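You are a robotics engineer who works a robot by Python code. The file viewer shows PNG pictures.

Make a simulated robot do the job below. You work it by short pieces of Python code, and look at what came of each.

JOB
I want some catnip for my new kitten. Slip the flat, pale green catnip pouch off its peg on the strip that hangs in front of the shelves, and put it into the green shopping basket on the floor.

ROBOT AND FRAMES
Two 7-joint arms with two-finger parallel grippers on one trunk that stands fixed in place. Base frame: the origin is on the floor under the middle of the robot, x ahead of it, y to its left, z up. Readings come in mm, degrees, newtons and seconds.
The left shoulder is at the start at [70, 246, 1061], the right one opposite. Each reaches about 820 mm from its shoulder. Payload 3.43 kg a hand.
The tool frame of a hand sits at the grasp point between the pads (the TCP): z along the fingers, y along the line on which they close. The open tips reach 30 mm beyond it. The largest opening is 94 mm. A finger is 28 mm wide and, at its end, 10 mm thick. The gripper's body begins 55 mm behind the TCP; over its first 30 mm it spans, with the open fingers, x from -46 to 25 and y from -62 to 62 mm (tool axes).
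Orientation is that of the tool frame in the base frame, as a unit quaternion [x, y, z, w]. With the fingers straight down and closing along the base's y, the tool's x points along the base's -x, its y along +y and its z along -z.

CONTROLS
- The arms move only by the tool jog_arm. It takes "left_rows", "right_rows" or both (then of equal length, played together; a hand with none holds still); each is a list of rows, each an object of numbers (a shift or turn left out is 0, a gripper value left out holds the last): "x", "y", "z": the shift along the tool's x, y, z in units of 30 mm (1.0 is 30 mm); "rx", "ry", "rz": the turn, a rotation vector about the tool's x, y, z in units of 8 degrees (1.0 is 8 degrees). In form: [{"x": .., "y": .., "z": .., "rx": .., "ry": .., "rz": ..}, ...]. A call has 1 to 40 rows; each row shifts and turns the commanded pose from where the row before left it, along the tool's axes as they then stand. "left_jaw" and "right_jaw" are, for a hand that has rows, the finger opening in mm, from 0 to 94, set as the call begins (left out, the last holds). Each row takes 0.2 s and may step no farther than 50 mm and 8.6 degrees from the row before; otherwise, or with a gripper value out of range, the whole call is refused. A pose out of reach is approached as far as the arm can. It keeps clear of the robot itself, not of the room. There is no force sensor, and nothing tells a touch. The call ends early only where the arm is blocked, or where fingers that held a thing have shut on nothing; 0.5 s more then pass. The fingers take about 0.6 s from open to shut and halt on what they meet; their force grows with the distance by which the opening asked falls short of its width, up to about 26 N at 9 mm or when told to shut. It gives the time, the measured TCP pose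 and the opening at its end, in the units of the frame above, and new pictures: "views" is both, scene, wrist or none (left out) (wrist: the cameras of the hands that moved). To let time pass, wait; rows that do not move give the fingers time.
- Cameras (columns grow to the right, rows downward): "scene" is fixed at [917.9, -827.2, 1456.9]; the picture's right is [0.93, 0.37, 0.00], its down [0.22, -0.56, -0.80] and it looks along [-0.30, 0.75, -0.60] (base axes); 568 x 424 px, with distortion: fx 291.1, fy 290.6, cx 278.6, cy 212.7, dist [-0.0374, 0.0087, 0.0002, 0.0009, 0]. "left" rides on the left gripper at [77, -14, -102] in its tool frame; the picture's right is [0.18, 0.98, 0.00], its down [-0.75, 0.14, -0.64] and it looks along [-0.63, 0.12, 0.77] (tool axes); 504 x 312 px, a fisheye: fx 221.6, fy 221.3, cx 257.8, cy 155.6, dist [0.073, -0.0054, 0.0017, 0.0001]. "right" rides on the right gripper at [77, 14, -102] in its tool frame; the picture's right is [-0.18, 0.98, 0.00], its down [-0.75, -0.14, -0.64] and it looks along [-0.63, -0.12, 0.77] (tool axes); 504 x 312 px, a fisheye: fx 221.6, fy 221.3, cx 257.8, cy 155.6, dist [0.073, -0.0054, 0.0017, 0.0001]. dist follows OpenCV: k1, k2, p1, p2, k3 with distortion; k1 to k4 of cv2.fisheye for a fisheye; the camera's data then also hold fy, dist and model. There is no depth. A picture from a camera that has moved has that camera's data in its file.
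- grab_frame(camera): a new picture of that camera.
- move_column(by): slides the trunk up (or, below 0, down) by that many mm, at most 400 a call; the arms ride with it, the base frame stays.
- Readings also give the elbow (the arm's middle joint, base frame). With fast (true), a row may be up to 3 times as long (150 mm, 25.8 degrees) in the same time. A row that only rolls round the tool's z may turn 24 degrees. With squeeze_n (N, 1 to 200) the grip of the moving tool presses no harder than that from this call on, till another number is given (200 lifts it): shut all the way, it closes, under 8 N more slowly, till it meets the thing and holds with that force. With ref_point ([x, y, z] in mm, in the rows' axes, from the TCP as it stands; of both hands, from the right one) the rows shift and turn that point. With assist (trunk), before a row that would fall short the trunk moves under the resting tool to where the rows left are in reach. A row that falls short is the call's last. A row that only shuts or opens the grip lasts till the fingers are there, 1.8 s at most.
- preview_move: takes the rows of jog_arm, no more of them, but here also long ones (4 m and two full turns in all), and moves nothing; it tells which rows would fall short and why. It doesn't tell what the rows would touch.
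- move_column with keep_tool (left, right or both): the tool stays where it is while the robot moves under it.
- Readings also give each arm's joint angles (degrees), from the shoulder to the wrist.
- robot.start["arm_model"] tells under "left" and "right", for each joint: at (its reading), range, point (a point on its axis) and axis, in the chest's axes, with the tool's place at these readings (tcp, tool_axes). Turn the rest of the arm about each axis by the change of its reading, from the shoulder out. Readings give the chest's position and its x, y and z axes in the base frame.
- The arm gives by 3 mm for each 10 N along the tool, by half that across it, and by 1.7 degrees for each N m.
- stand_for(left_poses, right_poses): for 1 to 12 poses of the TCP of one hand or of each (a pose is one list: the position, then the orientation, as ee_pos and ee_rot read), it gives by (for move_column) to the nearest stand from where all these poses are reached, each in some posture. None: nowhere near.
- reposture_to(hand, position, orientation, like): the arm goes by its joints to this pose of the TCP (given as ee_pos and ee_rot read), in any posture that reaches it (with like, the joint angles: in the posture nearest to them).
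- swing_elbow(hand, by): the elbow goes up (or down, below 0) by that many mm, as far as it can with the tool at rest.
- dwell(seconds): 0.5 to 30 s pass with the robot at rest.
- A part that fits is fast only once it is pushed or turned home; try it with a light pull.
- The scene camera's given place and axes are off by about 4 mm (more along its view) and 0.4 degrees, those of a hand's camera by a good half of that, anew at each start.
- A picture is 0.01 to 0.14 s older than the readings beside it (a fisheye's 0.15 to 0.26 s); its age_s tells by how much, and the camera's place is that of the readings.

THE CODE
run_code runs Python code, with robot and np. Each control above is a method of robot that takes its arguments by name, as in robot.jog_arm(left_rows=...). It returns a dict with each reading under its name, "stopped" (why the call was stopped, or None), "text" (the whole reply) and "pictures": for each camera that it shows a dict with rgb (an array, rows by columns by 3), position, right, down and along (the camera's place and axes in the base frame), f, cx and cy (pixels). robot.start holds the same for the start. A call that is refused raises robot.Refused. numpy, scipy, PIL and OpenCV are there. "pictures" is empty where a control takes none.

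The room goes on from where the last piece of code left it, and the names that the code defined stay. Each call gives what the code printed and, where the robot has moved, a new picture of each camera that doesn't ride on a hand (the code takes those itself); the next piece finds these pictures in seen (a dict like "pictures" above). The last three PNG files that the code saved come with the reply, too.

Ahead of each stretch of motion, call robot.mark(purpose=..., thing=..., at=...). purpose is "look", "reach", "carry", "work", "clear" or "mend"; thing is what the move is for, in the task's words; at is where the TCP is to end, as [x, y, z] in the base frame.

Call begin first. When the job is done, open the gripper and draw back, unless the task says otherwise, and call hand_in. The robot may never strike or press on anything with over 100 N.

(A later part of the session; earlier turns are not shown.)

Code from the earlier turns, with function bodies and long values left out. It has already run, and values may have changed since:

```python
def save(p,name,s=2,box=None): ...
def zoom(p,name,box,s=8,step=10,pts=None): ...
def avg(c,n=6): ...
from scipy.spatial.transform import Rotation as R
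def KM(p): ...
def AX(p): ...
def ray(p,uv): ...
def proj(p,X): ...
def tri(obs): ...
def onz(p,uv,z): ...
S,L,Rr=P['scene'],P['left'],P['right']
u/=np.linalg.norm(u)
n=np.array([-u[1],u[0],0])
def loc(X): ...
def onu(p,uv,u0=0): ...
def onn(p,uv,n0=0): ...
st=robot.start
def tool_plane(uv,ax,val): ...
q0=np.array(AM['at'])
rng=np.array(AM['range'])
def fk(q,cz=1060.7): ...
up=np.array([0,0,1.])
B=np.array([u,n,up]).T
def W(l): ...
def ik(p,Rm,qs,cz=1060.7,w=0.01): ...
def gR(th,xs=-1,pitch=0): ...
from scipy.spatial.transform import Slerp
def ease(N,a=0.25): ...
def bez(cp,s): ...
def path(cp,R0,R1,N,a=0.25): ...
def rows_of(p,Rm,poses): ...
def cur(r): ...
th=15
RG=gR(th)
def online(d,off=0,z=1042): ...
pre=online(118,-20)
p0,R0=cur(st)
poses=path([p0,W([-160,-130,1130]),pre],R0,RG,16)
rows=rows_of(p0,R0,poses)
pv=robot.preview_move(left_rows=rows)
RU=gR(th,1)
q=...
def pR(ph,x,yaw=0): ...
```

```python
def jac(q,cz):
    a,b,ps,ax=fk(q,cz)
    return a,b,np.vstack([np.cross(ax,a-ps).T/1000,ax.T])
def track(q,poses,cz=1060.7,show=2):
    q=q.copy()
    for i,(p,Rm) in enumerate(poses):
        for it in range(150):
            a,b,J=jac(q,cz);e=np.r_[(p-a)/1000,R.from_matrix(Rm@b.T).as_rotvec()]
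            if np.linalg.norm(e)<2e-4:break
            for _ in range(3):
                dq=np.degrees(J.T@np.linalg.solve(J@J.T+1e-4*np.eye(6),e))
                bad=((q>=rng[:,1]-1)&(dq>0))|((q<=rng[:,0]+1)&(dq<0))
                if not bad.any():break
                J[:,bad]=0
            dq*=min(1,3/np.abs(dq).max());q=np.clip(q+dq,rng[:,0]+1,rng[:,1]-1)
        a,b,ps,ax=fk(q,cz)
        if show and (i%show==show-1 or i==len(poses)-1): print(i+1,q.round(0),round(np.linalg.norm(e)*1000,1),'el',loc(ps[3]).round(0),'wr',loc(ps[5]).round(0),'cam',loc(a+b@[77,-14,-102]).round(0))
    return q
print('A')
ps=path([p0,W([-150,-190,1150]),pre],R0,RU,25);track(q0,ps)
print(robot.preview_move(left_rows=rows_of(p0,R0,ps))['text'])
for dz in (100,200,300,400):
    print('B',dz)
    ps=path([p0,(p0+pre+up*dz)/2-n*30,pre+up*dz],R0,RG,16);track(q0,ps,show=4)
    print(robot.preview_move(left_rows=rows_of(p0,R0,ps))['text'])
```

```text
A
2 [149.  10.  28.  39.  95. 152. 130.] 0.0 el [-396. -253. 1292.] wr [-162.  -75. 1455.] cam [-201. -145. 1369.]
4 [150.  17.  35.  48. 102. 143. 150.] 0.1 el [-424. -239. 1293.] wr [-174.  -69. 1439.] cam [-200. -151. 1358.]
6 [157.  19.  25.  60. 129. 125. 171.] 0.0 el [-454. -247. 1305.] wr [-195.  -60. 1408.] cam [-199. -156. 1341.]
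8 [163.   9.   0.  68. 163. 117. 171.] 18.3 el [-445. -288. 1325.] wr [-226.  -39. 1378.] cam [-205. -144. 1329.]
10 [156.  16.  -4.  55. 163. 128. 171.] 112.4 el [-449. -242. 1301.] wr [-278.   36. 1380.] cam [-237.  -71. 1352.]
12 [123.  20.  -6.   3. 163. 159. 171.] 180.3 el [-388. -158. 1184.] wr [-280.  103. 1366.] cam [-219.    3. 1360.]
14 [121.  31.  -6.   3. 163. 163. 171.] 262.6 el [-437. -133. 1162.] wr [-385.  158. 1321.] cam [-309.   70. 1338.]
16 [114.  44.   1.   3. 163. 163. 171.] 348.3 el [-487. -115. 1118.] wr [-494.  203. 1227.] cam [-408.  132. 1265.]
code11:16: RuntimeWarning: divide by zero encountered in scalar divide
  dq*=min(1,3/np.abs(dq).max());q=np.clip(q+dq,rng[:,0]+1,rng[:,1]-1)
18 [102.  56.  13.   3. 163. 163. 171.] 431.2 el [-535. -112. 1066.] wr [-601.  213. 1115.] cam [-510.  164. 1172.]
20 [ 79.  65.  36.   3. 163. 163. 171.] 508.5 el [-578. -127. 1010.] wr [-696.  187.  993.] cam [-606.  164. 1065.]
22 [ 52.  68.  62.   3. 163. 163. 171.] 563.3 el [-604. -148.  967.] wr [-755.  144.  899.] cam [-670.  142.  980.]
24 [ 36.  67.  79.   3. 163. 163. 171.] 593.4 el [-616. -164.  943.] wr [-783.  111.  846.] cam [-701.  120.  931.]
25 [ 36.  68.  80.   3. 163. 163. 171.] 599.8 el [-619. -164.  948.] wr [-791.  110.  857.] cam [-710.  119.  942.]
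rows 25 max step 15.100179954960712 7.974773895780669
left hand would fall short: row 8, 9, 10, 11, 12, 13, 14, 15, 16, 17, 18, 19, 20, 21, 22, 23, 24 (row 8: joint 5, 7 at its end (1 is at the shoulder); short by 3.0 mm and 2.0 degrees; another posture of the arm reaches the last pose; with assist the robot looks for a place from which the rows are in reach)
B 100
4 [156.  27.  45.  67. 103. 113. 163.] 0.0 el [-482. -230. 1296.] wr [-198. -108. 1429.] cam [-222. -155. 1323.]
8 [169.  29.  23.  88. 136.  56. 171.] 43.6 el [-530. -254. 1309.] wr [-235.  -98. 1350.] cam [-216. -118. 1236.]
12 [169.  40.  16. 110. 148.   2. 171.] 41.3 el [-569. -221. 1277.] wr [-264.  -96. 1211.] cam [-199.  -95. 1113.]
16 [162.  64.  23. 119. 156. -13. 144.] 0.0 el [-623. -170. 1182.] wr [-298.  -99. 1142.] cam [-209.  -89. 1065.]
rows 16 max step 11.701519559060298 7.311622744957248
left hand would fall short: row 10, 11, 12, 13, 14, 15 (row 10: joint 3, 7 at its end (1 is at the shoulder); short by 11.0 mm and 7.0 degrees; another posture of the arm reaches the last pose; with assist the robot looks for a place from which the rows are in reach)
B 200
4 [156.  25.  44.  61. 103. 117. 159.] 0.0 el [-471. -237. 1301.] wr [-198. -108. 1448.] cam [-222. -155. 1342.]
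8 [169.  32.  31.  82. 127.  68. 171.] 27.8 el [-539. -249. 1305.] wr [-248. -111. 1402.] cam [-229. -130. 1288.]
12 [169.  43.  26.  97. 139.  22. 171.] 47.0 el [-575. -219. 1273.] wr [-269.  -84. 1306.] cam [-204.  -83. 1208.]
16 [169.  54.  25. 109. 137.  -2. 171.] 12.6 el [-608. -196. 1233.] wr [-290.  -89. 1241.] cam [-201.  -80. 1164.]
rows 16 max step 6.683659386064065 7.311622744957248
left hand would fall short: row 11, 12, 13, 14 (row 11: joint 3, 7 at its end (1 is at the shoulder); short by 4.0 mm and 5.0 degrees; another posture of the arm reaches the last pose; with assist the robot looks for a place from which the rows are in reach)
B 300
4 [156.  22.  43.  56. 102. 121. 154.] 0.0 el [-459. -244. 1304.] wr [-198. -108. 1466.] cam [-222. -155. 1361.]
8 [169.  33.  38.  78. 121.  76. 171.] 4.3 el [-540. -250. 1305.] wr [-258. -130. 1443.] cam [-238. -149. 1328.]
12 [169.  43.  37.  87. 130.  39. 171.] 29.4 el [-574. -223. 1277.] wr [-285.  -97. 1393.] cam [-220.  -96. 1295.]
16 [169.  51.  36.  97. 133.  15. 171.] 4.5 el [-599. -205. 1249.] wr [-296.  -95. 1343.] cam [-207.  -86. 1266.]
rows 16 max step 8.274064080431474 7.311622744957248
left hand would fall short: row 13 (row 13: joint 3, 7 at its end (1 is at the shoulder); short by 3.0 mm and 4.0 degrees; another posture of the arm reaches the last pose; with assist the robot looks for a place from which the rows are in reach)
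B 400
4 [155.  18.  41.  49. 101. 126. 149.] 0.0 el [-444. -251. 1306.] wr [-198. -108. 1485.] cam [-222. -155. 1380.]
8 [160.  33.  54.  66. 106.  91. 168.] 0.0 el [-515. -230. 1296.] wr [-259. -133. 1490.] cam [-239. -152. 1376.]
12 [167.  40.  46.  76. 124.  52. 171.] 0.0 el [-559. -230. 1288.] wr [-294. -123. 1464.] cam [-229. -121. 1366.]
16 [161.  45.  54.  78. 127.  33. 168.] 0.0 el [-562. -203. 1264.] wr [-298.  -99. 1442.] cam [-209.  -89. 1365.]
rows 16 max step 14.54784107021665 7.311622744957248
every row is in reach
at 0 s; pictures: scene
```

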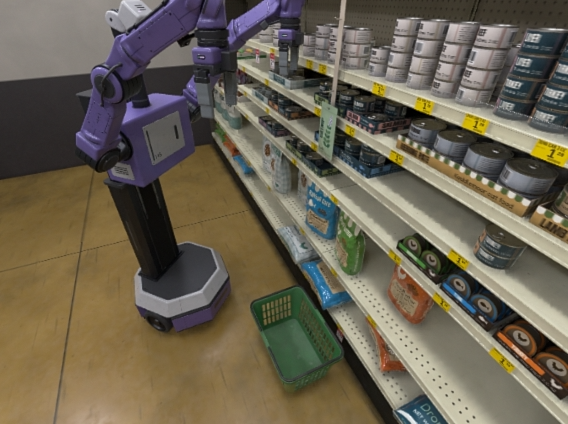

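```python
import warnings;warnings.filterwarnings('ignore')
def path2(cp,R0,R1,N,roll,a=0.2):
    R1b=R1@R.from_rotvec([0,0,-np.radians(roll)]).as_matrix()
    sl=Slerp([0,1],R.from_matrix([R0,R1b]))
    return [(bez(cp,s),sl(min(s,1)).as_matrix()@R.from_rotvec([0,0,np.radians(roll)*s]).as_matrix()) for s in ease(N,a)]
for dz in (0,100,200,300,400):
    print('A2',dz)
    ps=path2([p0,(p0+pre+up*dz)/2-n*120,pre+up*dz],R0,RU,30,180);track(q0,ps,show=3)
    print(robot.preview_move(left_rows=rows_of(p0,R0,ps))['text'])
```

```text
A2 0
3 [152.  14.  35.  48.  98. 139. 134.] 0.0 el [-421. -251. 1300.] wr [-166.  -93. 1451.] cam [-215. -146. 1359.]
6 [157.  27.  45.  69. 102. 117. 139.] 0.0 el [-480. -233. 1299.] wr [-189. -123. 1424.] cam [-240. -147. 1321.]
9 [158.  38.  51.  87. 101.  98. 133.] 0.0 el [-527. -212. 1280.] wr [-214. -151. 1385.] cam [-255. -135. 1276.]
12 [159.  47.  53. 101.  96.  83. 124.] 0.0 el [-562. -194. 1254.] wr [-238. -170. 1340.] cam [-257. -114. 1238.]
15 [158.  55.  53. 113.  88.  68. 112.] 0.0 el [-589. -180. 1225.] wr [-259. -178. 1290.] cam [-248.  -92. 1210.]
18 [156.  63.  49. 122.  77.  54. 101.] 0.0 el [-610. -169. 1193.] wr [-277. -176. 1235.] cam [-235.  -75. 1191.]
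21 [154.  69.  43. 127.  60.  40.  91.] 0.0 el [-625. -161. 1161.] wr [-289. -163. 1177.] cam [-224.  -65. 1175.]
24 [146.  74.  41. 128.  33.  26.  90.] 0.0 el [-632. -154. 1129.] wr [-296. -140. 1116.] cam [-217.  -63. 1156.]
27 [125.  78.  54. 124.  -7.  18. 102.] 0.0 el [-631. -146. 1094.] wr [-298. -112. 1064.] cam [-216.  -63. 1132.]
30 [111.  78.  64. 121. -30.  16. 114.] 0.1 el [-628. -143. 1079.] wr [-298.  -99. 1042.] cam [-216.  -62. 1119.]
rows 30 max step 12.473038254780281 8.840646949105412
every row is in reach
A2 100
3 [152.  14.  34.  46.  97. 141. 132.] 0.1 el [-417. -253. 1300.] wr [-166.  -93. 1456.] cam [-215. -146. 1363.]
6 [157.  25.  45.  65. 102. 120. 136.] 0.0 el [-473. -239. 1302.] wr [-189. -123. 1438.] cam [-240. -147. 1335.]
9 [159.  35.  51.  82. 101. 102. 129.] 0.0 el [-519. -221. 1289.] wr [-214. -151. 1411.] cam [-255. -135. 1302.]
12 [160.  44.  54.  95.  98.  88. 119.] 0.0 el [-553. -204. 1267.] wr [-238. -170. 1378.] cam [-257. -114. 1276.]
15 [159.  52.  56. 105.  93.  74. 106.] 0.0 el [-580. -189. 1241.] wr [-259. -178. 1340.] cam [-248.  -92. 1260.]
18 [158.  59.  55. 114.  85.  60.  92.] 0.0 el [-601. -177. 1212.] wr [-277. -176. 1297.] cam [-235.  -75. 1253.]
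21 [156.  66.  51. 120.  75.  46.  79.] 0.0 el [-618. -167. 1182.] wr [-289. -163. 1251.] cam [-224.  -65. 1249.]
24 [153.  71.  47. 122.  61.  31.  68.] 0.0 el [-628. -160. 1155.] wr [-296. -140. 1202.] cam [-217.  -63. 1242.]
27 [145.  74.  48. 121.  39.  18.  68.] 0.2 el [-630. -154. 1132.] wr [-298. -112. 1160.] cam [-216.  -63. 1228.]
30 [136.  76.  54. 119.  25.  13.  72.] 0.0 el [-629. -149. 1118.] wr [-298.  -99. 1142.] cam [-216.  -62. 1219.]
rows 30 max step 9.944594452236023 8.840646949105412
every row is in reach
A2 200
3 [151.  13.  33.  44.  97. 142. 130.] 0.0 el [-413. -255. 1300.] wr [-166.  -93. 1460.] cam [-215. -146. 1367.]
6 [157.  22.  44.  61. 101. 123. 132.] 0.1 el [-465. -245. 1305.] wr [-189. -123. 1452.] cam [-240. -147. 1349.]
9 [160.  32.  51.  75. 102. 106. 125.] 0.0 el [-509. -230. 1297.] wr [-214. -151. 1438.] cam [-255. -135. 1328.]
12 [161.  40.  55.  87. 100.  93. 114.] 0.0 el [-542. -215. 1280.] wr [-238. -170. 1417.] cam [-257. -114. 1314.]
15 [161.  47.  58.  97.  96.  80. 100.] 0.0 el [-568. -200. 1259.] wr [-259. -178. 1390.] cam [-248.  -92. 1310.]
18 [159.  54.  59. 104.  91.  67.  85.] 0.0 el [-588. -187. 1234.] wr [-277. -176. 1359.] cam [-235.  -75. 1315.]
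21 [157.  60.  59. 110.  85.  54.  68.] 0.0 el [-604. -175. 1208.] wr [-289. -163. 1324.] cam [-224.  -65. 1323.]
24 [154.  65.  57. 113.  79.  39.  51.] 0.0 el [-614. -165. 1183.] wr [-296. -140. 1288.] cam [-217.  -63. 1328.]
27 [150.  68.  55. 112.  74.  24.  38.] 0.1 el [-618. -159. 1165.] wr [-298. -112. 1255.] cam [-216.  -63. 1324.]
30 [149.  69.  54. 111.  72.  18.  33.] 0.1 el [-618. -157. 1160.] wr [-298.  -99. 1242.] cam [-216.  -62. 1319.]
rows 30 max step 8.590156967209191 8.840646949105412
every row is in reach
A2 300
3 [151.  12.  33.  43.  96. 144. 128.] 0.0 el [-409. -256. 1300.] wr [-166.  -93. 1464.] cam [-215. -146. 1371.]
6 [156.  20.  43.  57. 101. 126. 128.] 0.0 el [-456. -251. 1308.] wr [-189. -123. 1467.] cam [-240. -147. 1363.]
9 [160.  28.  50.  69. 102. 111. 120.] 0.0 el [-496. -241. 1304.] wr [-214. -151. 1464.] cam [-255. -135. 1355.]
12 [161.  35.  56.  78. 101.  98. 108.] 0.0 el [-527. -228. 1293.] wr [-238. -170. 1455.] cam [-257. -114. 1352.]
15 [161.  42.  59.  86.  99.  86.  93.] 0.0 el [-551. -214. 1277.] wr [-259. -178. 1440.] cam [-248.  -92. 1360.]
18 [160.  48.  62.  92.  96.  74.  77.] 0.0 el [-569. -200. 1258.] wr [-277. -176. 1421.] cam [-235.  -75. 1377.]
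21 [158.  53.  64.  97.  93.  61.  59.] 0.0 el [-583. -186. 1236.] wr [-289. -163. 1398.] cam [-224.  -65. 1397.]
24 [154.  58.  65.  99.  91.  48.  39.] 0.1 el [-591. -173. 1214.] wr [-296. -140. 1373.] cam [-217.  -63. 1414.]
27 [149.  61.  67.  99.  91.  35.  20.] 0.0 el [-592. -163. 1197.] wr [-298. -112. 1351.] cam [-216.  -63. 1420.]
30 [146.  62.  68.  98.  93.  30.  10.] 0.0 el [-591. -158. 1190.] wr [-298.  -99. 1342.] cam [-216.  -62. 1419.]
rows 30 max step 8.959028798410708 8.840646949105412
every row is in reach
A2 400
3 [151.  11.  32.  41.  96. 146. 125.] 0.0 el [-405. -258. 1299.] wr [-166.  -93. 1468.] cam [-215. -146. 1375.]
6 [156.  18.  41.  52. 100. 130. 124.] 0.0 el [-445. -257. 1309.] wr [-189. -123. 1481.] cam [-240. -147. 1377.]
9 [160.  24.  49.  61. 102. 116. 114.] 0.0 el [-480. -252. 1311.] wr [-214. -151. 1490.] cam [-255. -135. 1381.]
12 [161.  30.  55.  68. 102. 104. 101.] 0.0 el [-507. -243. 1305.] wr [-238. -170. 1493.] cam [-257. -114. 1391.]
15 [162.  35.  60.  73. 101.  93.  85.] 0.0 el [-528. -232. 1296.] wr [-259. -178. 1490.] cam [-248.  -92. 1410.]
18 [161.  40.  64.  77.  99.  81.  68.] 0.0 el [-543. -218. 1283.] wr [-277. -176. 1483.] cam [-235.  -75. 1439.]
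21 [158.  44.  67.  80.  98.  70.  48.] 0.0 el [-552. -204. 1267.] wr [-289. -163. 1472.] cam [-224.  -65. 1471.]
24 [154.  48.  71.  81.  98.  58.  27.] 0.0 el [-555. -188. 1250.] wr [-296. -140. 1459.] cam [-217.  -63. 1499.]
27 [148.  50.  76.  79. 100.  47.   5.] 0.0 el [-551. -175. 1235.] wr [-298. -112. 1447.] cam [-216.  -63. 1515.]
30 [146.  50.  78.  78. 102.  43.  -5.] 0.0 el [-547. -169. 1229.] wr [-298.  -99. 1442.] cam [-216.  -62. 1519.]
rows 30 max step 10.877277218487448 8.840646949105412
every row is in reach
at 0 s; pictures: scene
```

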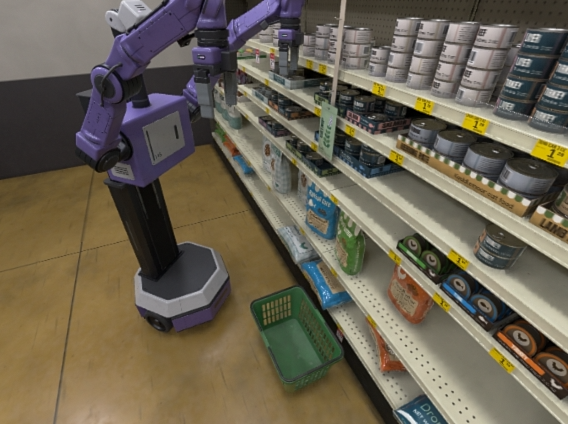

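```python
ZG=1052
pre=online(118,-18,ZG)
ps=path2([p0,(p0+pre)/2-n*100,pre],R0,RU,31,180,a=0.18)
rows=rows_of(p0,R0,ps)
extra=[(online(85,-4,ZG),RU),(online(50,0,ZG),RU),(online(50,-15,ZG+10),RU),(online(50,-50,ZG+12),RU),(online(50,-100,ZG+12),RU)]
t=robot.preview_move(left_rows=rows_of(p0,R0,ps+extra))['text'];print(t)
def rep(r):
    print(r['text']);p,Rm=cur(r);print('tcp loc',loc(p),'elbow',loc(r['left_elbow']));print((B.T@Rm).T.round(3))
if t.startswith('every'):
    robot.mark(purpose='reach',thing='catnip pouch',at=[float(v) for v in online(50,0,ZG)])
    r=robot.jog_arm(left_rows=rows,left_jaw=48,views='none');rep(r)
    L1=avg('left');S1=avg('scene');R1=avg('right')
    save(L1,'l.png',3);zoom(S1,'s.png',(170,30,370,200),6);save(R1,'r.png',2)
```

```text
rows 31 max step 10.881556847393558 8.402172537156492
rows 36 max step 49.99999999999997 8.402172537156492
every row is in reach
t: 6.9
left_ee_pos: [586.6, 232.5, 1052.0]
left_ee_rot: [0.684, -0.178, 0.684, 0.179]
left_grip_width: 47.7
left_joint angles: [110.3, 78.7, 67.0, 121.2, -22.0, 14.9, 107.0]
left_elbow: [153.6, 524.3, 1079.4]
right_ee_pos: [538.4, -236.5, 1273.0]
right_ee_rot: [0.0, 1.0, 0.0, 0.0]
right_grip_width: 93.8
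right_joint angles: [147.7, 1.2, 7.3, 32.1, 107.6, 156.0, 116.2]
right_elbow: [249.4, -251.8, 1290.2]
left joints allow a turn about the tool's z of: [350.0, -130.0]
trunk travel left (down, up): [-641.0, 199.0]
chest position: [0.1, -0.9, 1061.0]
chest axes: [[1.0, 0.0, -0.0001], [0.0, 1.0, 0.0], [0.0001, 0.0, 1.0]]
tcp loc [-114.88  -47.87 1052.  ] elbow [-628.38 -142.49 1079.4 ]
[[-0.    0.    1.  ]
 [ 0.26 -0.96  0.  ]
 [ 0.96  0.26  0.  ]]
at 7 s; pictures: scene, l.png, s.png, r.png
```

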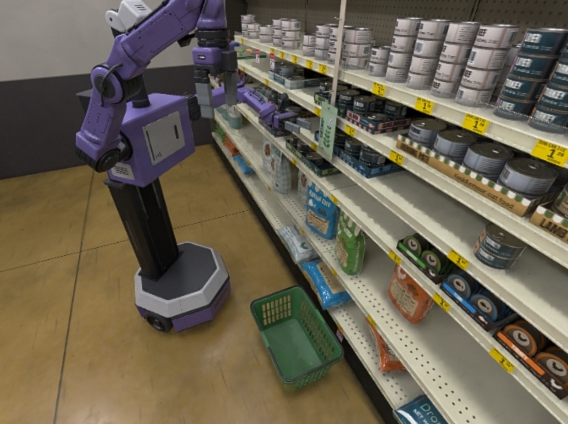

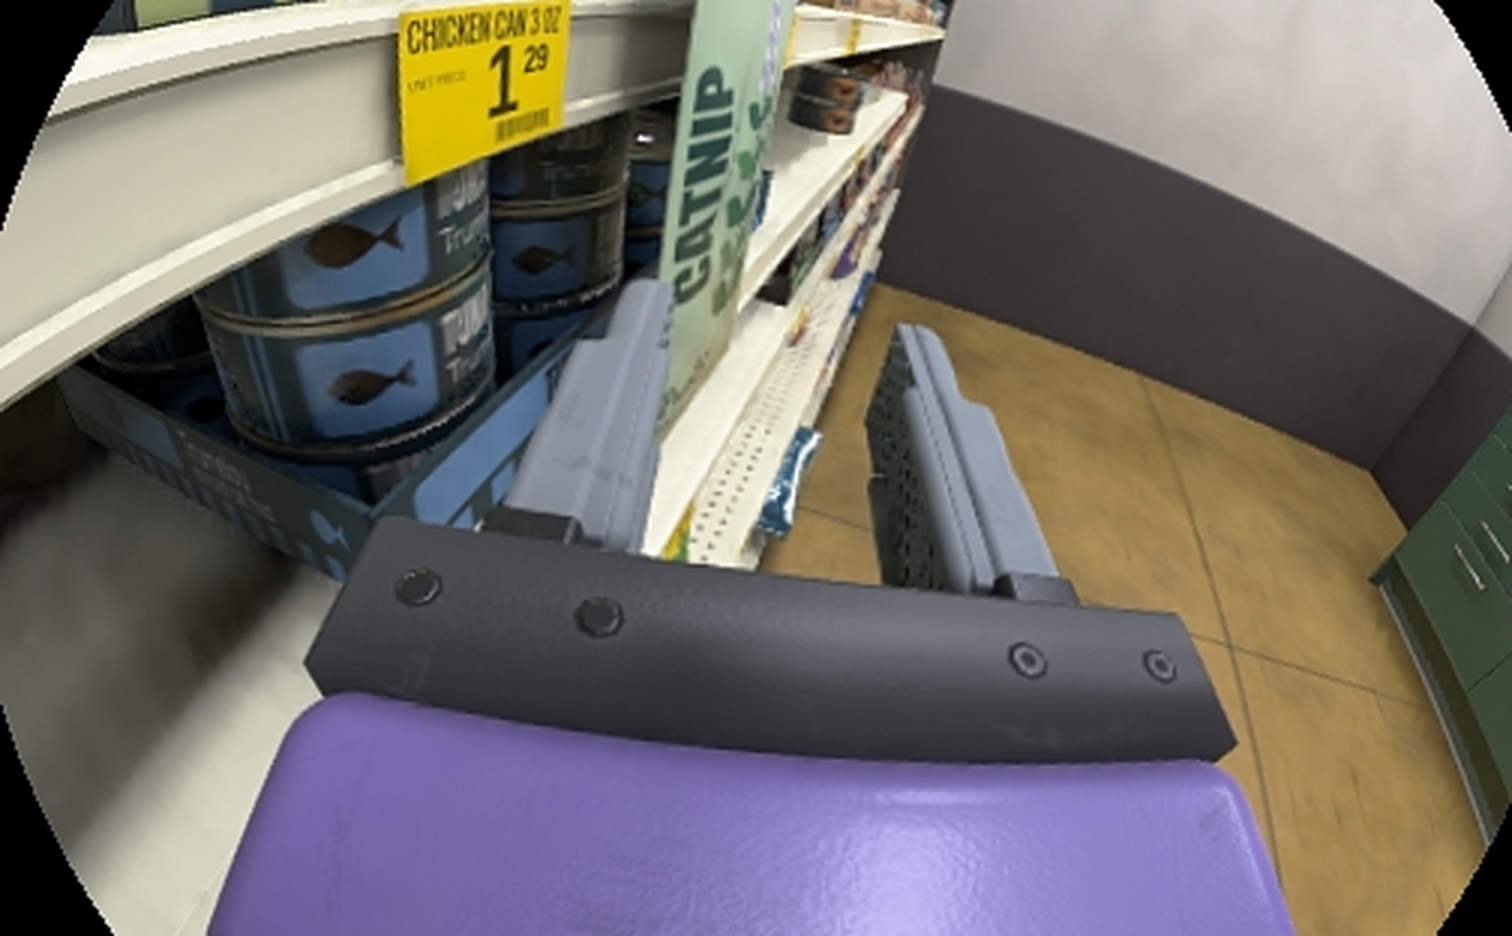

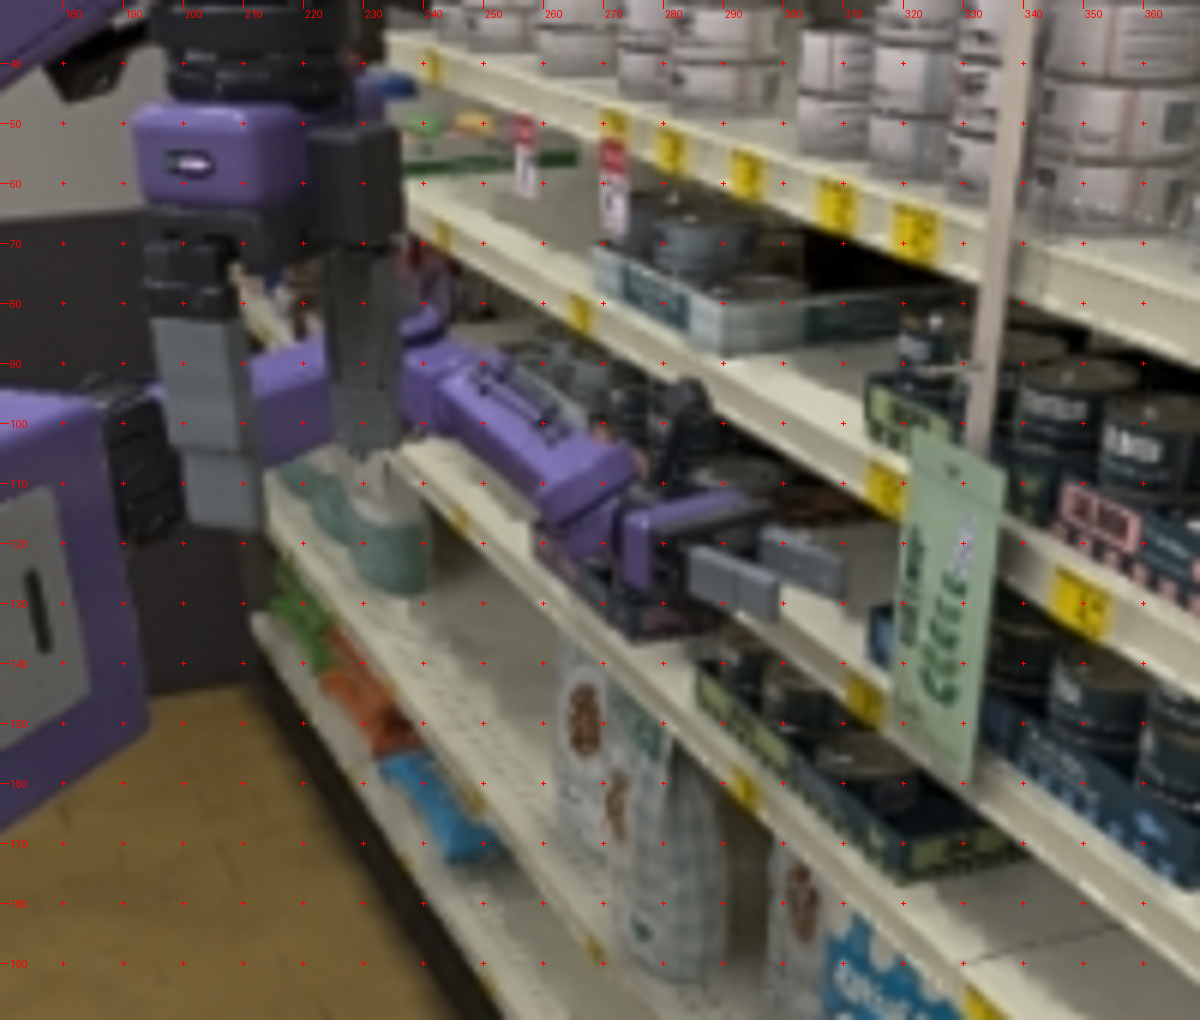

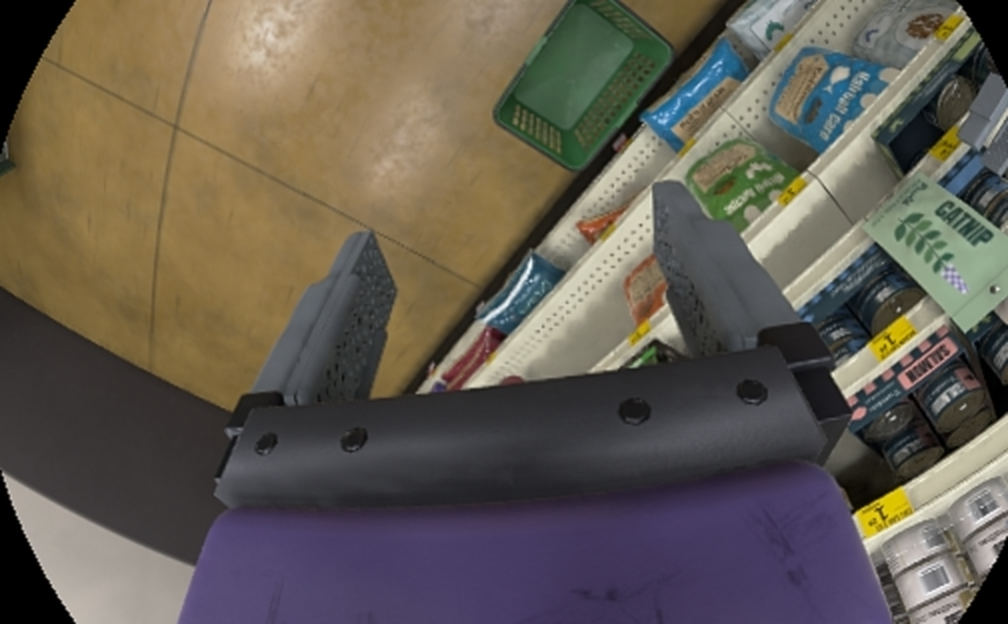

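```python
pp=[W([-49,0.3,z]) for z in range(975,1165,15)]+[W([50,0.3,z]) for z in range(975,1165,15)]+[W([uu,19.5,z]) for uu in (-129,-76) for z in (1090,1118)]
zoom(L1,'l.png',(120,0,290,160),7,pts=proj(L1,pp))
for uv in [(230,10),(226,43),(221,80)]: print(loc(onu(L1,uv,-49)))
for o in [[(L1,(135,62)),(L,(280,124))],[(L1,(132.5,4.5)),(L,(282,133))],[(L1,(187,44)),(L,(251,139.5))],[(L1,(124,170)),(L,(285.5,104))]]:
    X,e=tri(o);print(loc(X),e)
p1,Rm1=cur(r)
tips=[p1+Rm1@[x,y,30] for x in(-14,14) for y in (-34,-24,24,34)]
a,b,js,ax=fk(np.array(r['left_joint angles']))
zoom(S1,'s.png',(230,80,345,165),10,pts=proj(S1,tips+[js[5],js[5]+60*n,js[5]-60*n,js[3]]))
zoom(R1,'r.png',(424,30,504,170),9,pts=proj(R1,tips))
print(B.T@ax[5])
```

```text
[ -49.      2.56 1115.46]
[ -49.      2.   1090.04]
[ -49.      2.33 1058.51]
[-127.92   20.69 1091.45] [0.21 0.05 0.57 0.25]
[-130.44   18.63 1120.29] [0.33 0.1  1.   0.36]
[ -74.87   20.8  1090.16] [0.41 0.17 0.83 0.56]
[-139.74   32.75 1019.5 ] [0.43 0.05 1.   0.49]
[-0.42 -0.37  0.83]
at 7 s; pictures: l.png, s.png, r.png
```

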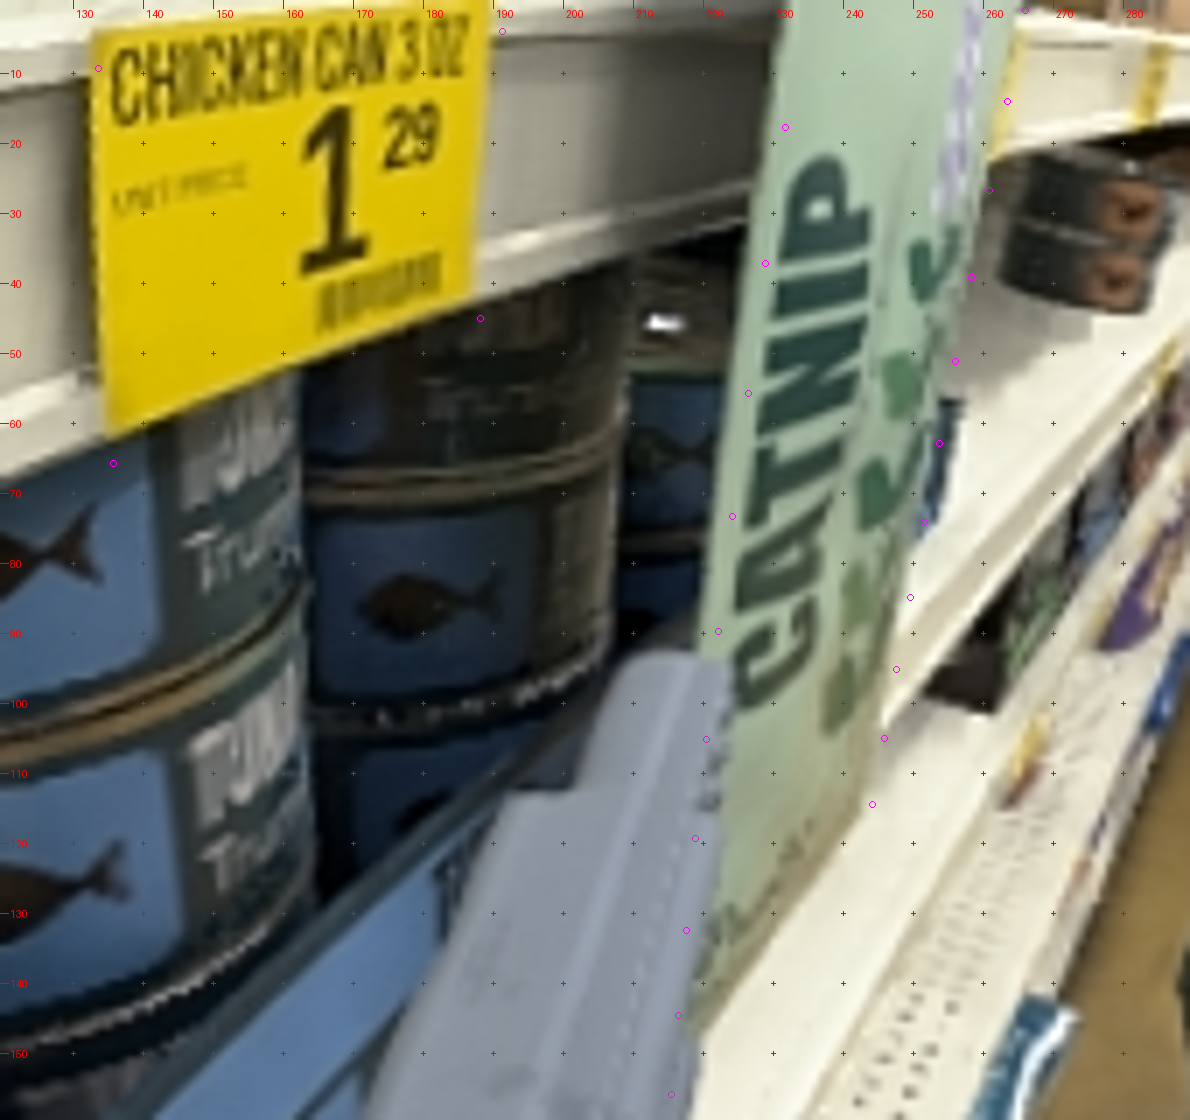

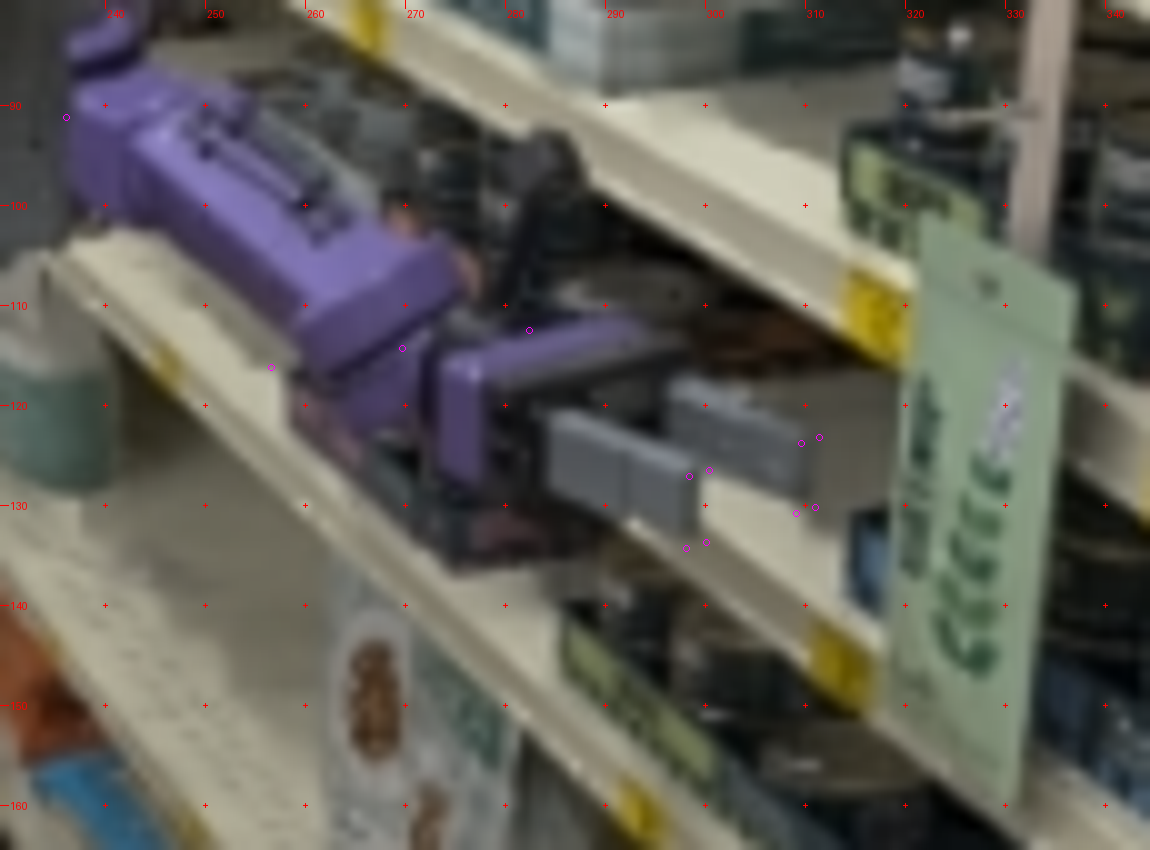

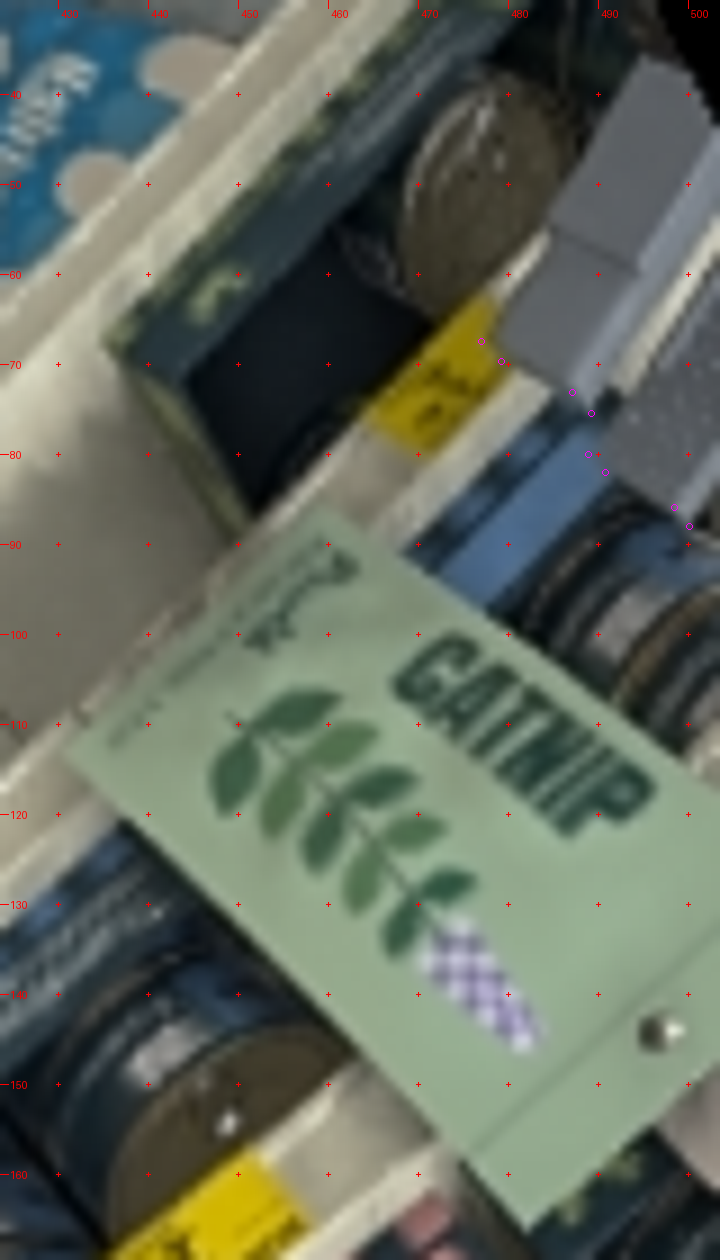

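```python
ZG=1049
G=online(50,0,ZG)
ps=path([pre,online(105,2,ZG),online(85,1,ZG),G],RU,RU,9,a=0.3)
for p,_ in ps: print(loc(p),'rear tip',loc(p+RU@[0,-24,30]))
robot.mark(purpose='reach',thing='catnip pouch',at=[float(v) for v in G])
r=robot.jog_arm(left_rows=rows_of(pre,RU,ps),views='none');rep(r)
def look():
    global L1,S1,R1
    L1=avg('left',4);S1=avg('scene',4);R1=avg('right',4)
    save(L1,'l.png',3);zoom(S1,'s.png',(260,75,360,170),10);zoom(R1,'r.png',(414,60,504,180),9)
look()
```

```text
[-112.38  -44.73 1051.64] rear tip [ -89.62  -13.79 1051.64]
[-108.43  -38.98 1050.93] rear tip [ -85.66   -8.03 1050.93]
[-101.57  -31.83 1050.11] rear tip [ -78.8    -0.89 1050.11]
[ -93.57  -26.3  1049.56] rear tip [ -70.81    4.65 1049.56]
[ -84.3   -21.95 1049.23] rear tip [ -61.54    9.   1049.23]
[ -73.62  -18.35 1049.07] rear tip [ -50.85   12.6  1049.07]
[ -61.37  -15.09 1049.01] rear tip [ -38.6    15.86 1049.01]
[ -52.43  -12.92 1049.  ] rear tip [ -29.66   18.02 1049.  ]
[ -48.3   -11.94 1049.  ] rear tip [ -25.53   19.01 1049.  ]
rows 9 max step 12.674512644027683 1.2405866229506809e-15
t: 9.2
left_ee_pos: [659.6, 213.0, 1049.7]
left_ee_rot: [0.685, -0.178, 0.683, 0.181]
left_grip_width: 47.7
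left_joint angles: [100.8, 64.7, 75.5, 105.1, -29.1, 13.4, 116.3]
left_elbow: [217.3, 497.2, 1083.1]
right_ee_pos: [538.6, -236.5, 1273.0]
right_ee_rot: [0.0, 1.0, 0.0, 0.0]
right_grip_width: 93.8
right_joint angles: [147.7, 1.2, 7.3, 32.1, 107.6, 156.0, 116.2]
right_elbow: [249.4, -251.8, 1290.2]
left joints allow a turn about the tool's z of: [360.0, -160.0]
trunk travel left (down, up): [-641.0, 199.0]
chest position: [0.2, -0.8, 1061.0]
chest axes: [[1.0, 0.0, -0.0002], [0.0, 1.0, -0.0001], [0.0002, 0.0001, 1.0]]
tcp loc [ -49.09  -10.71 1049.7 ] elbow [-563.92 -117.27 1083.1 ]
[[ 0.    0.01  1.  ]
 [ 0.26 -0.97  0.01]
 [ 0.97  0.26 -0.  ]]
at 9 s; pictures: scene, l.png, s.png, r.png
```

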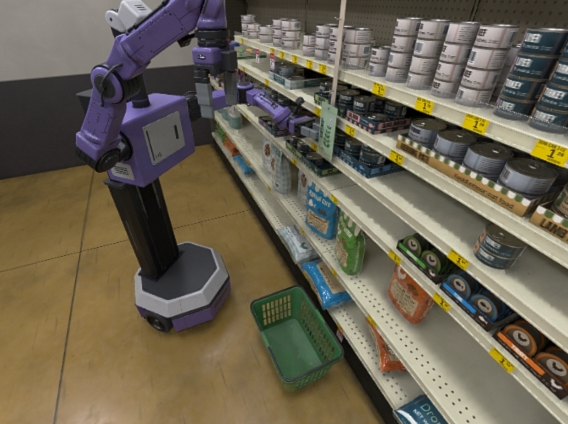

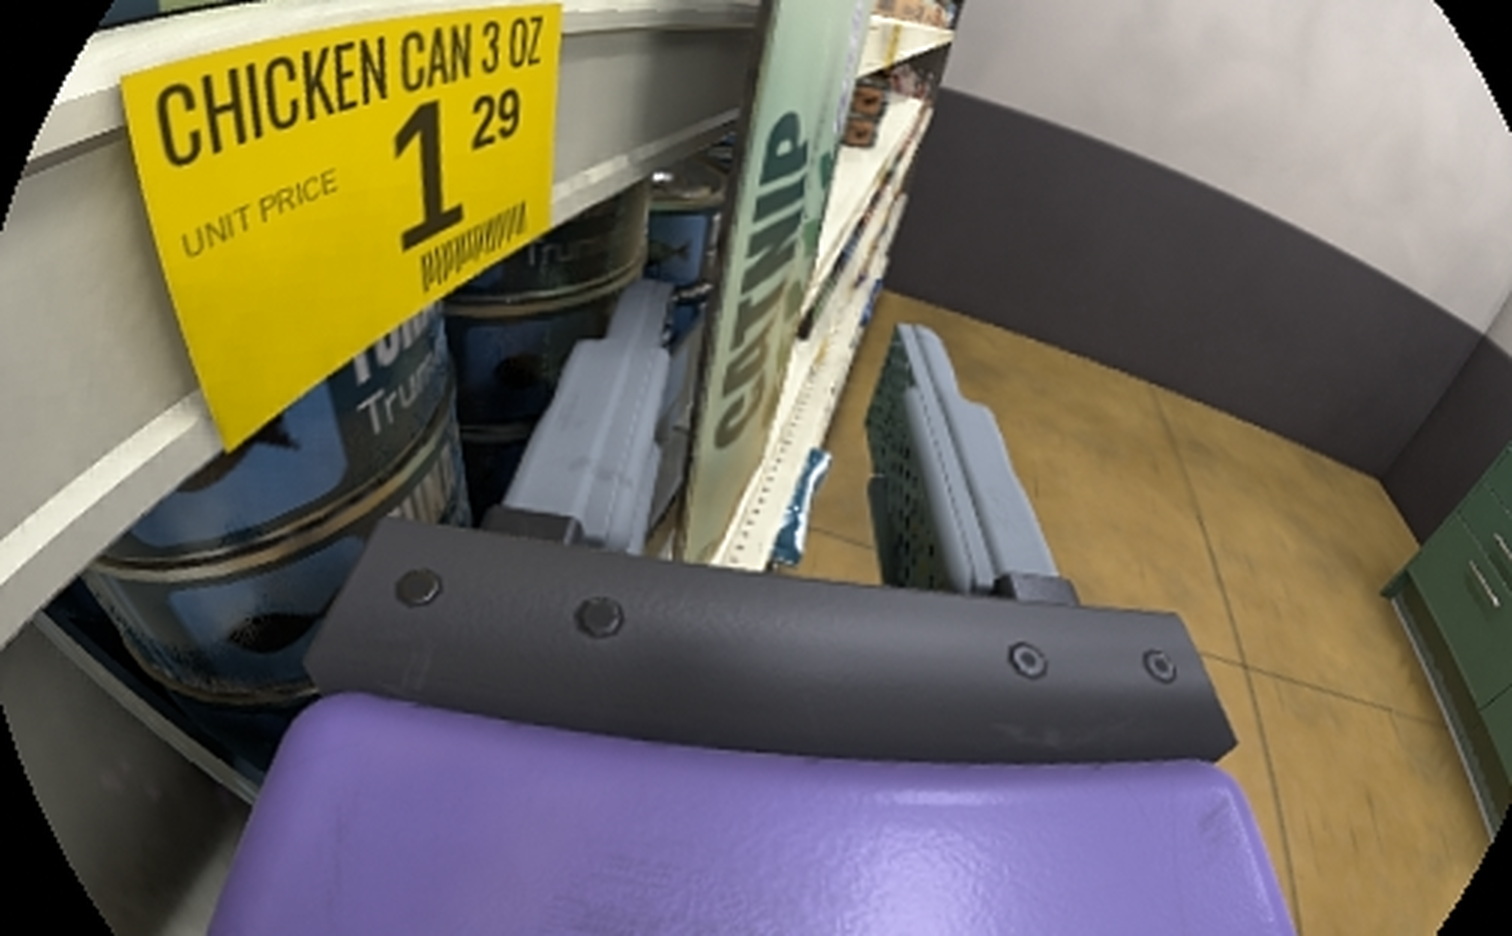

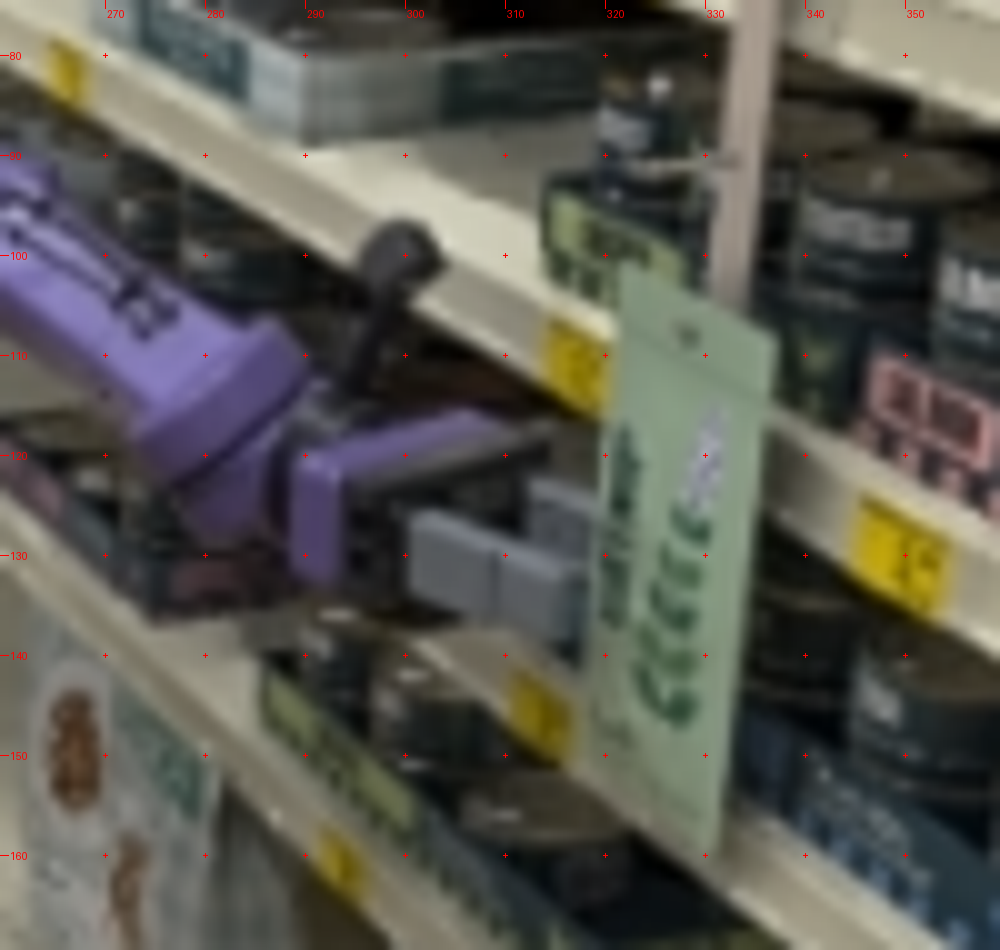

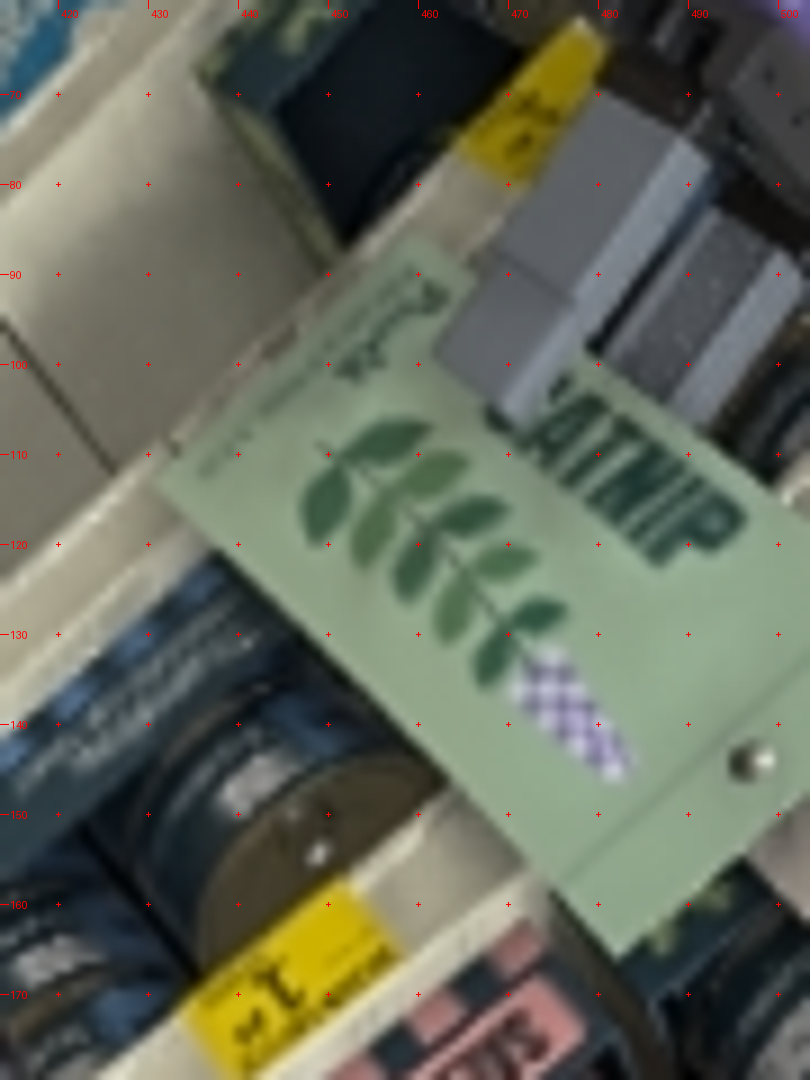

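```python
for uv in [(254,5),(258.5,5),(238,90),(241.5,90)]: print(loc(onu(L1,uv,-49)))
r=robot.jog_arm(left_rows=[{}],left_jaw=0,squeeze_n=16,views='none');rep(r)
look()
```

```text
[ -49.      2.62 1120.73]
[ -49.      0.67 1121.11]
[ -49.      3.2  1079.02]
[ -49.      1.39 1079.53]
t: 11.8
left_ee_pos: [660.6, 212.1, 1049.7]
left_ee_rot: [0.685, -0.179, 0.682, 0.182]
left_grip_width: 5.4
left_joint angles: [101.1, 64.5, 75.2, 105.0, -28.7, 13.4, 116.2]
left_elbow: [217.7, 496.1, 1083.9]
right_ee_pos: [538.5, -236.5, 1273.0]
right_ee_rot: [0.0, 1.0, 0.0, 0.0]
right_grip_width: 93.8
right_joint angles: [147.7, 1.2, 7.3, 32.1, 107.6, 156.0, 116.2]
right_elbow: [249.4, -251.8, 1290.2]
left joints allow a turn about the tool's z of: [360.0, -160.0]
trunk travel left (down, up): [-641.0, 199.0]
chest position: [0.2, -0.8, 1061.0]
chest axes: [[1.0, 0.0, -0.0002], [0.0, 1.0, -0.0001], [0.0002, 0.0001, 1.0]]
tcp loc [ -47.75  -10.65 1049.7 ] elbow [-562.86 -117.77 1083.9 ]
[[ 0.    0.01  1.  ]
 [ 0.26 -0.97  0.01]
 [ 0.97  0.26 -0.  ]]
at 13 s; pictures: scene, l.png, s.png, r.png
```

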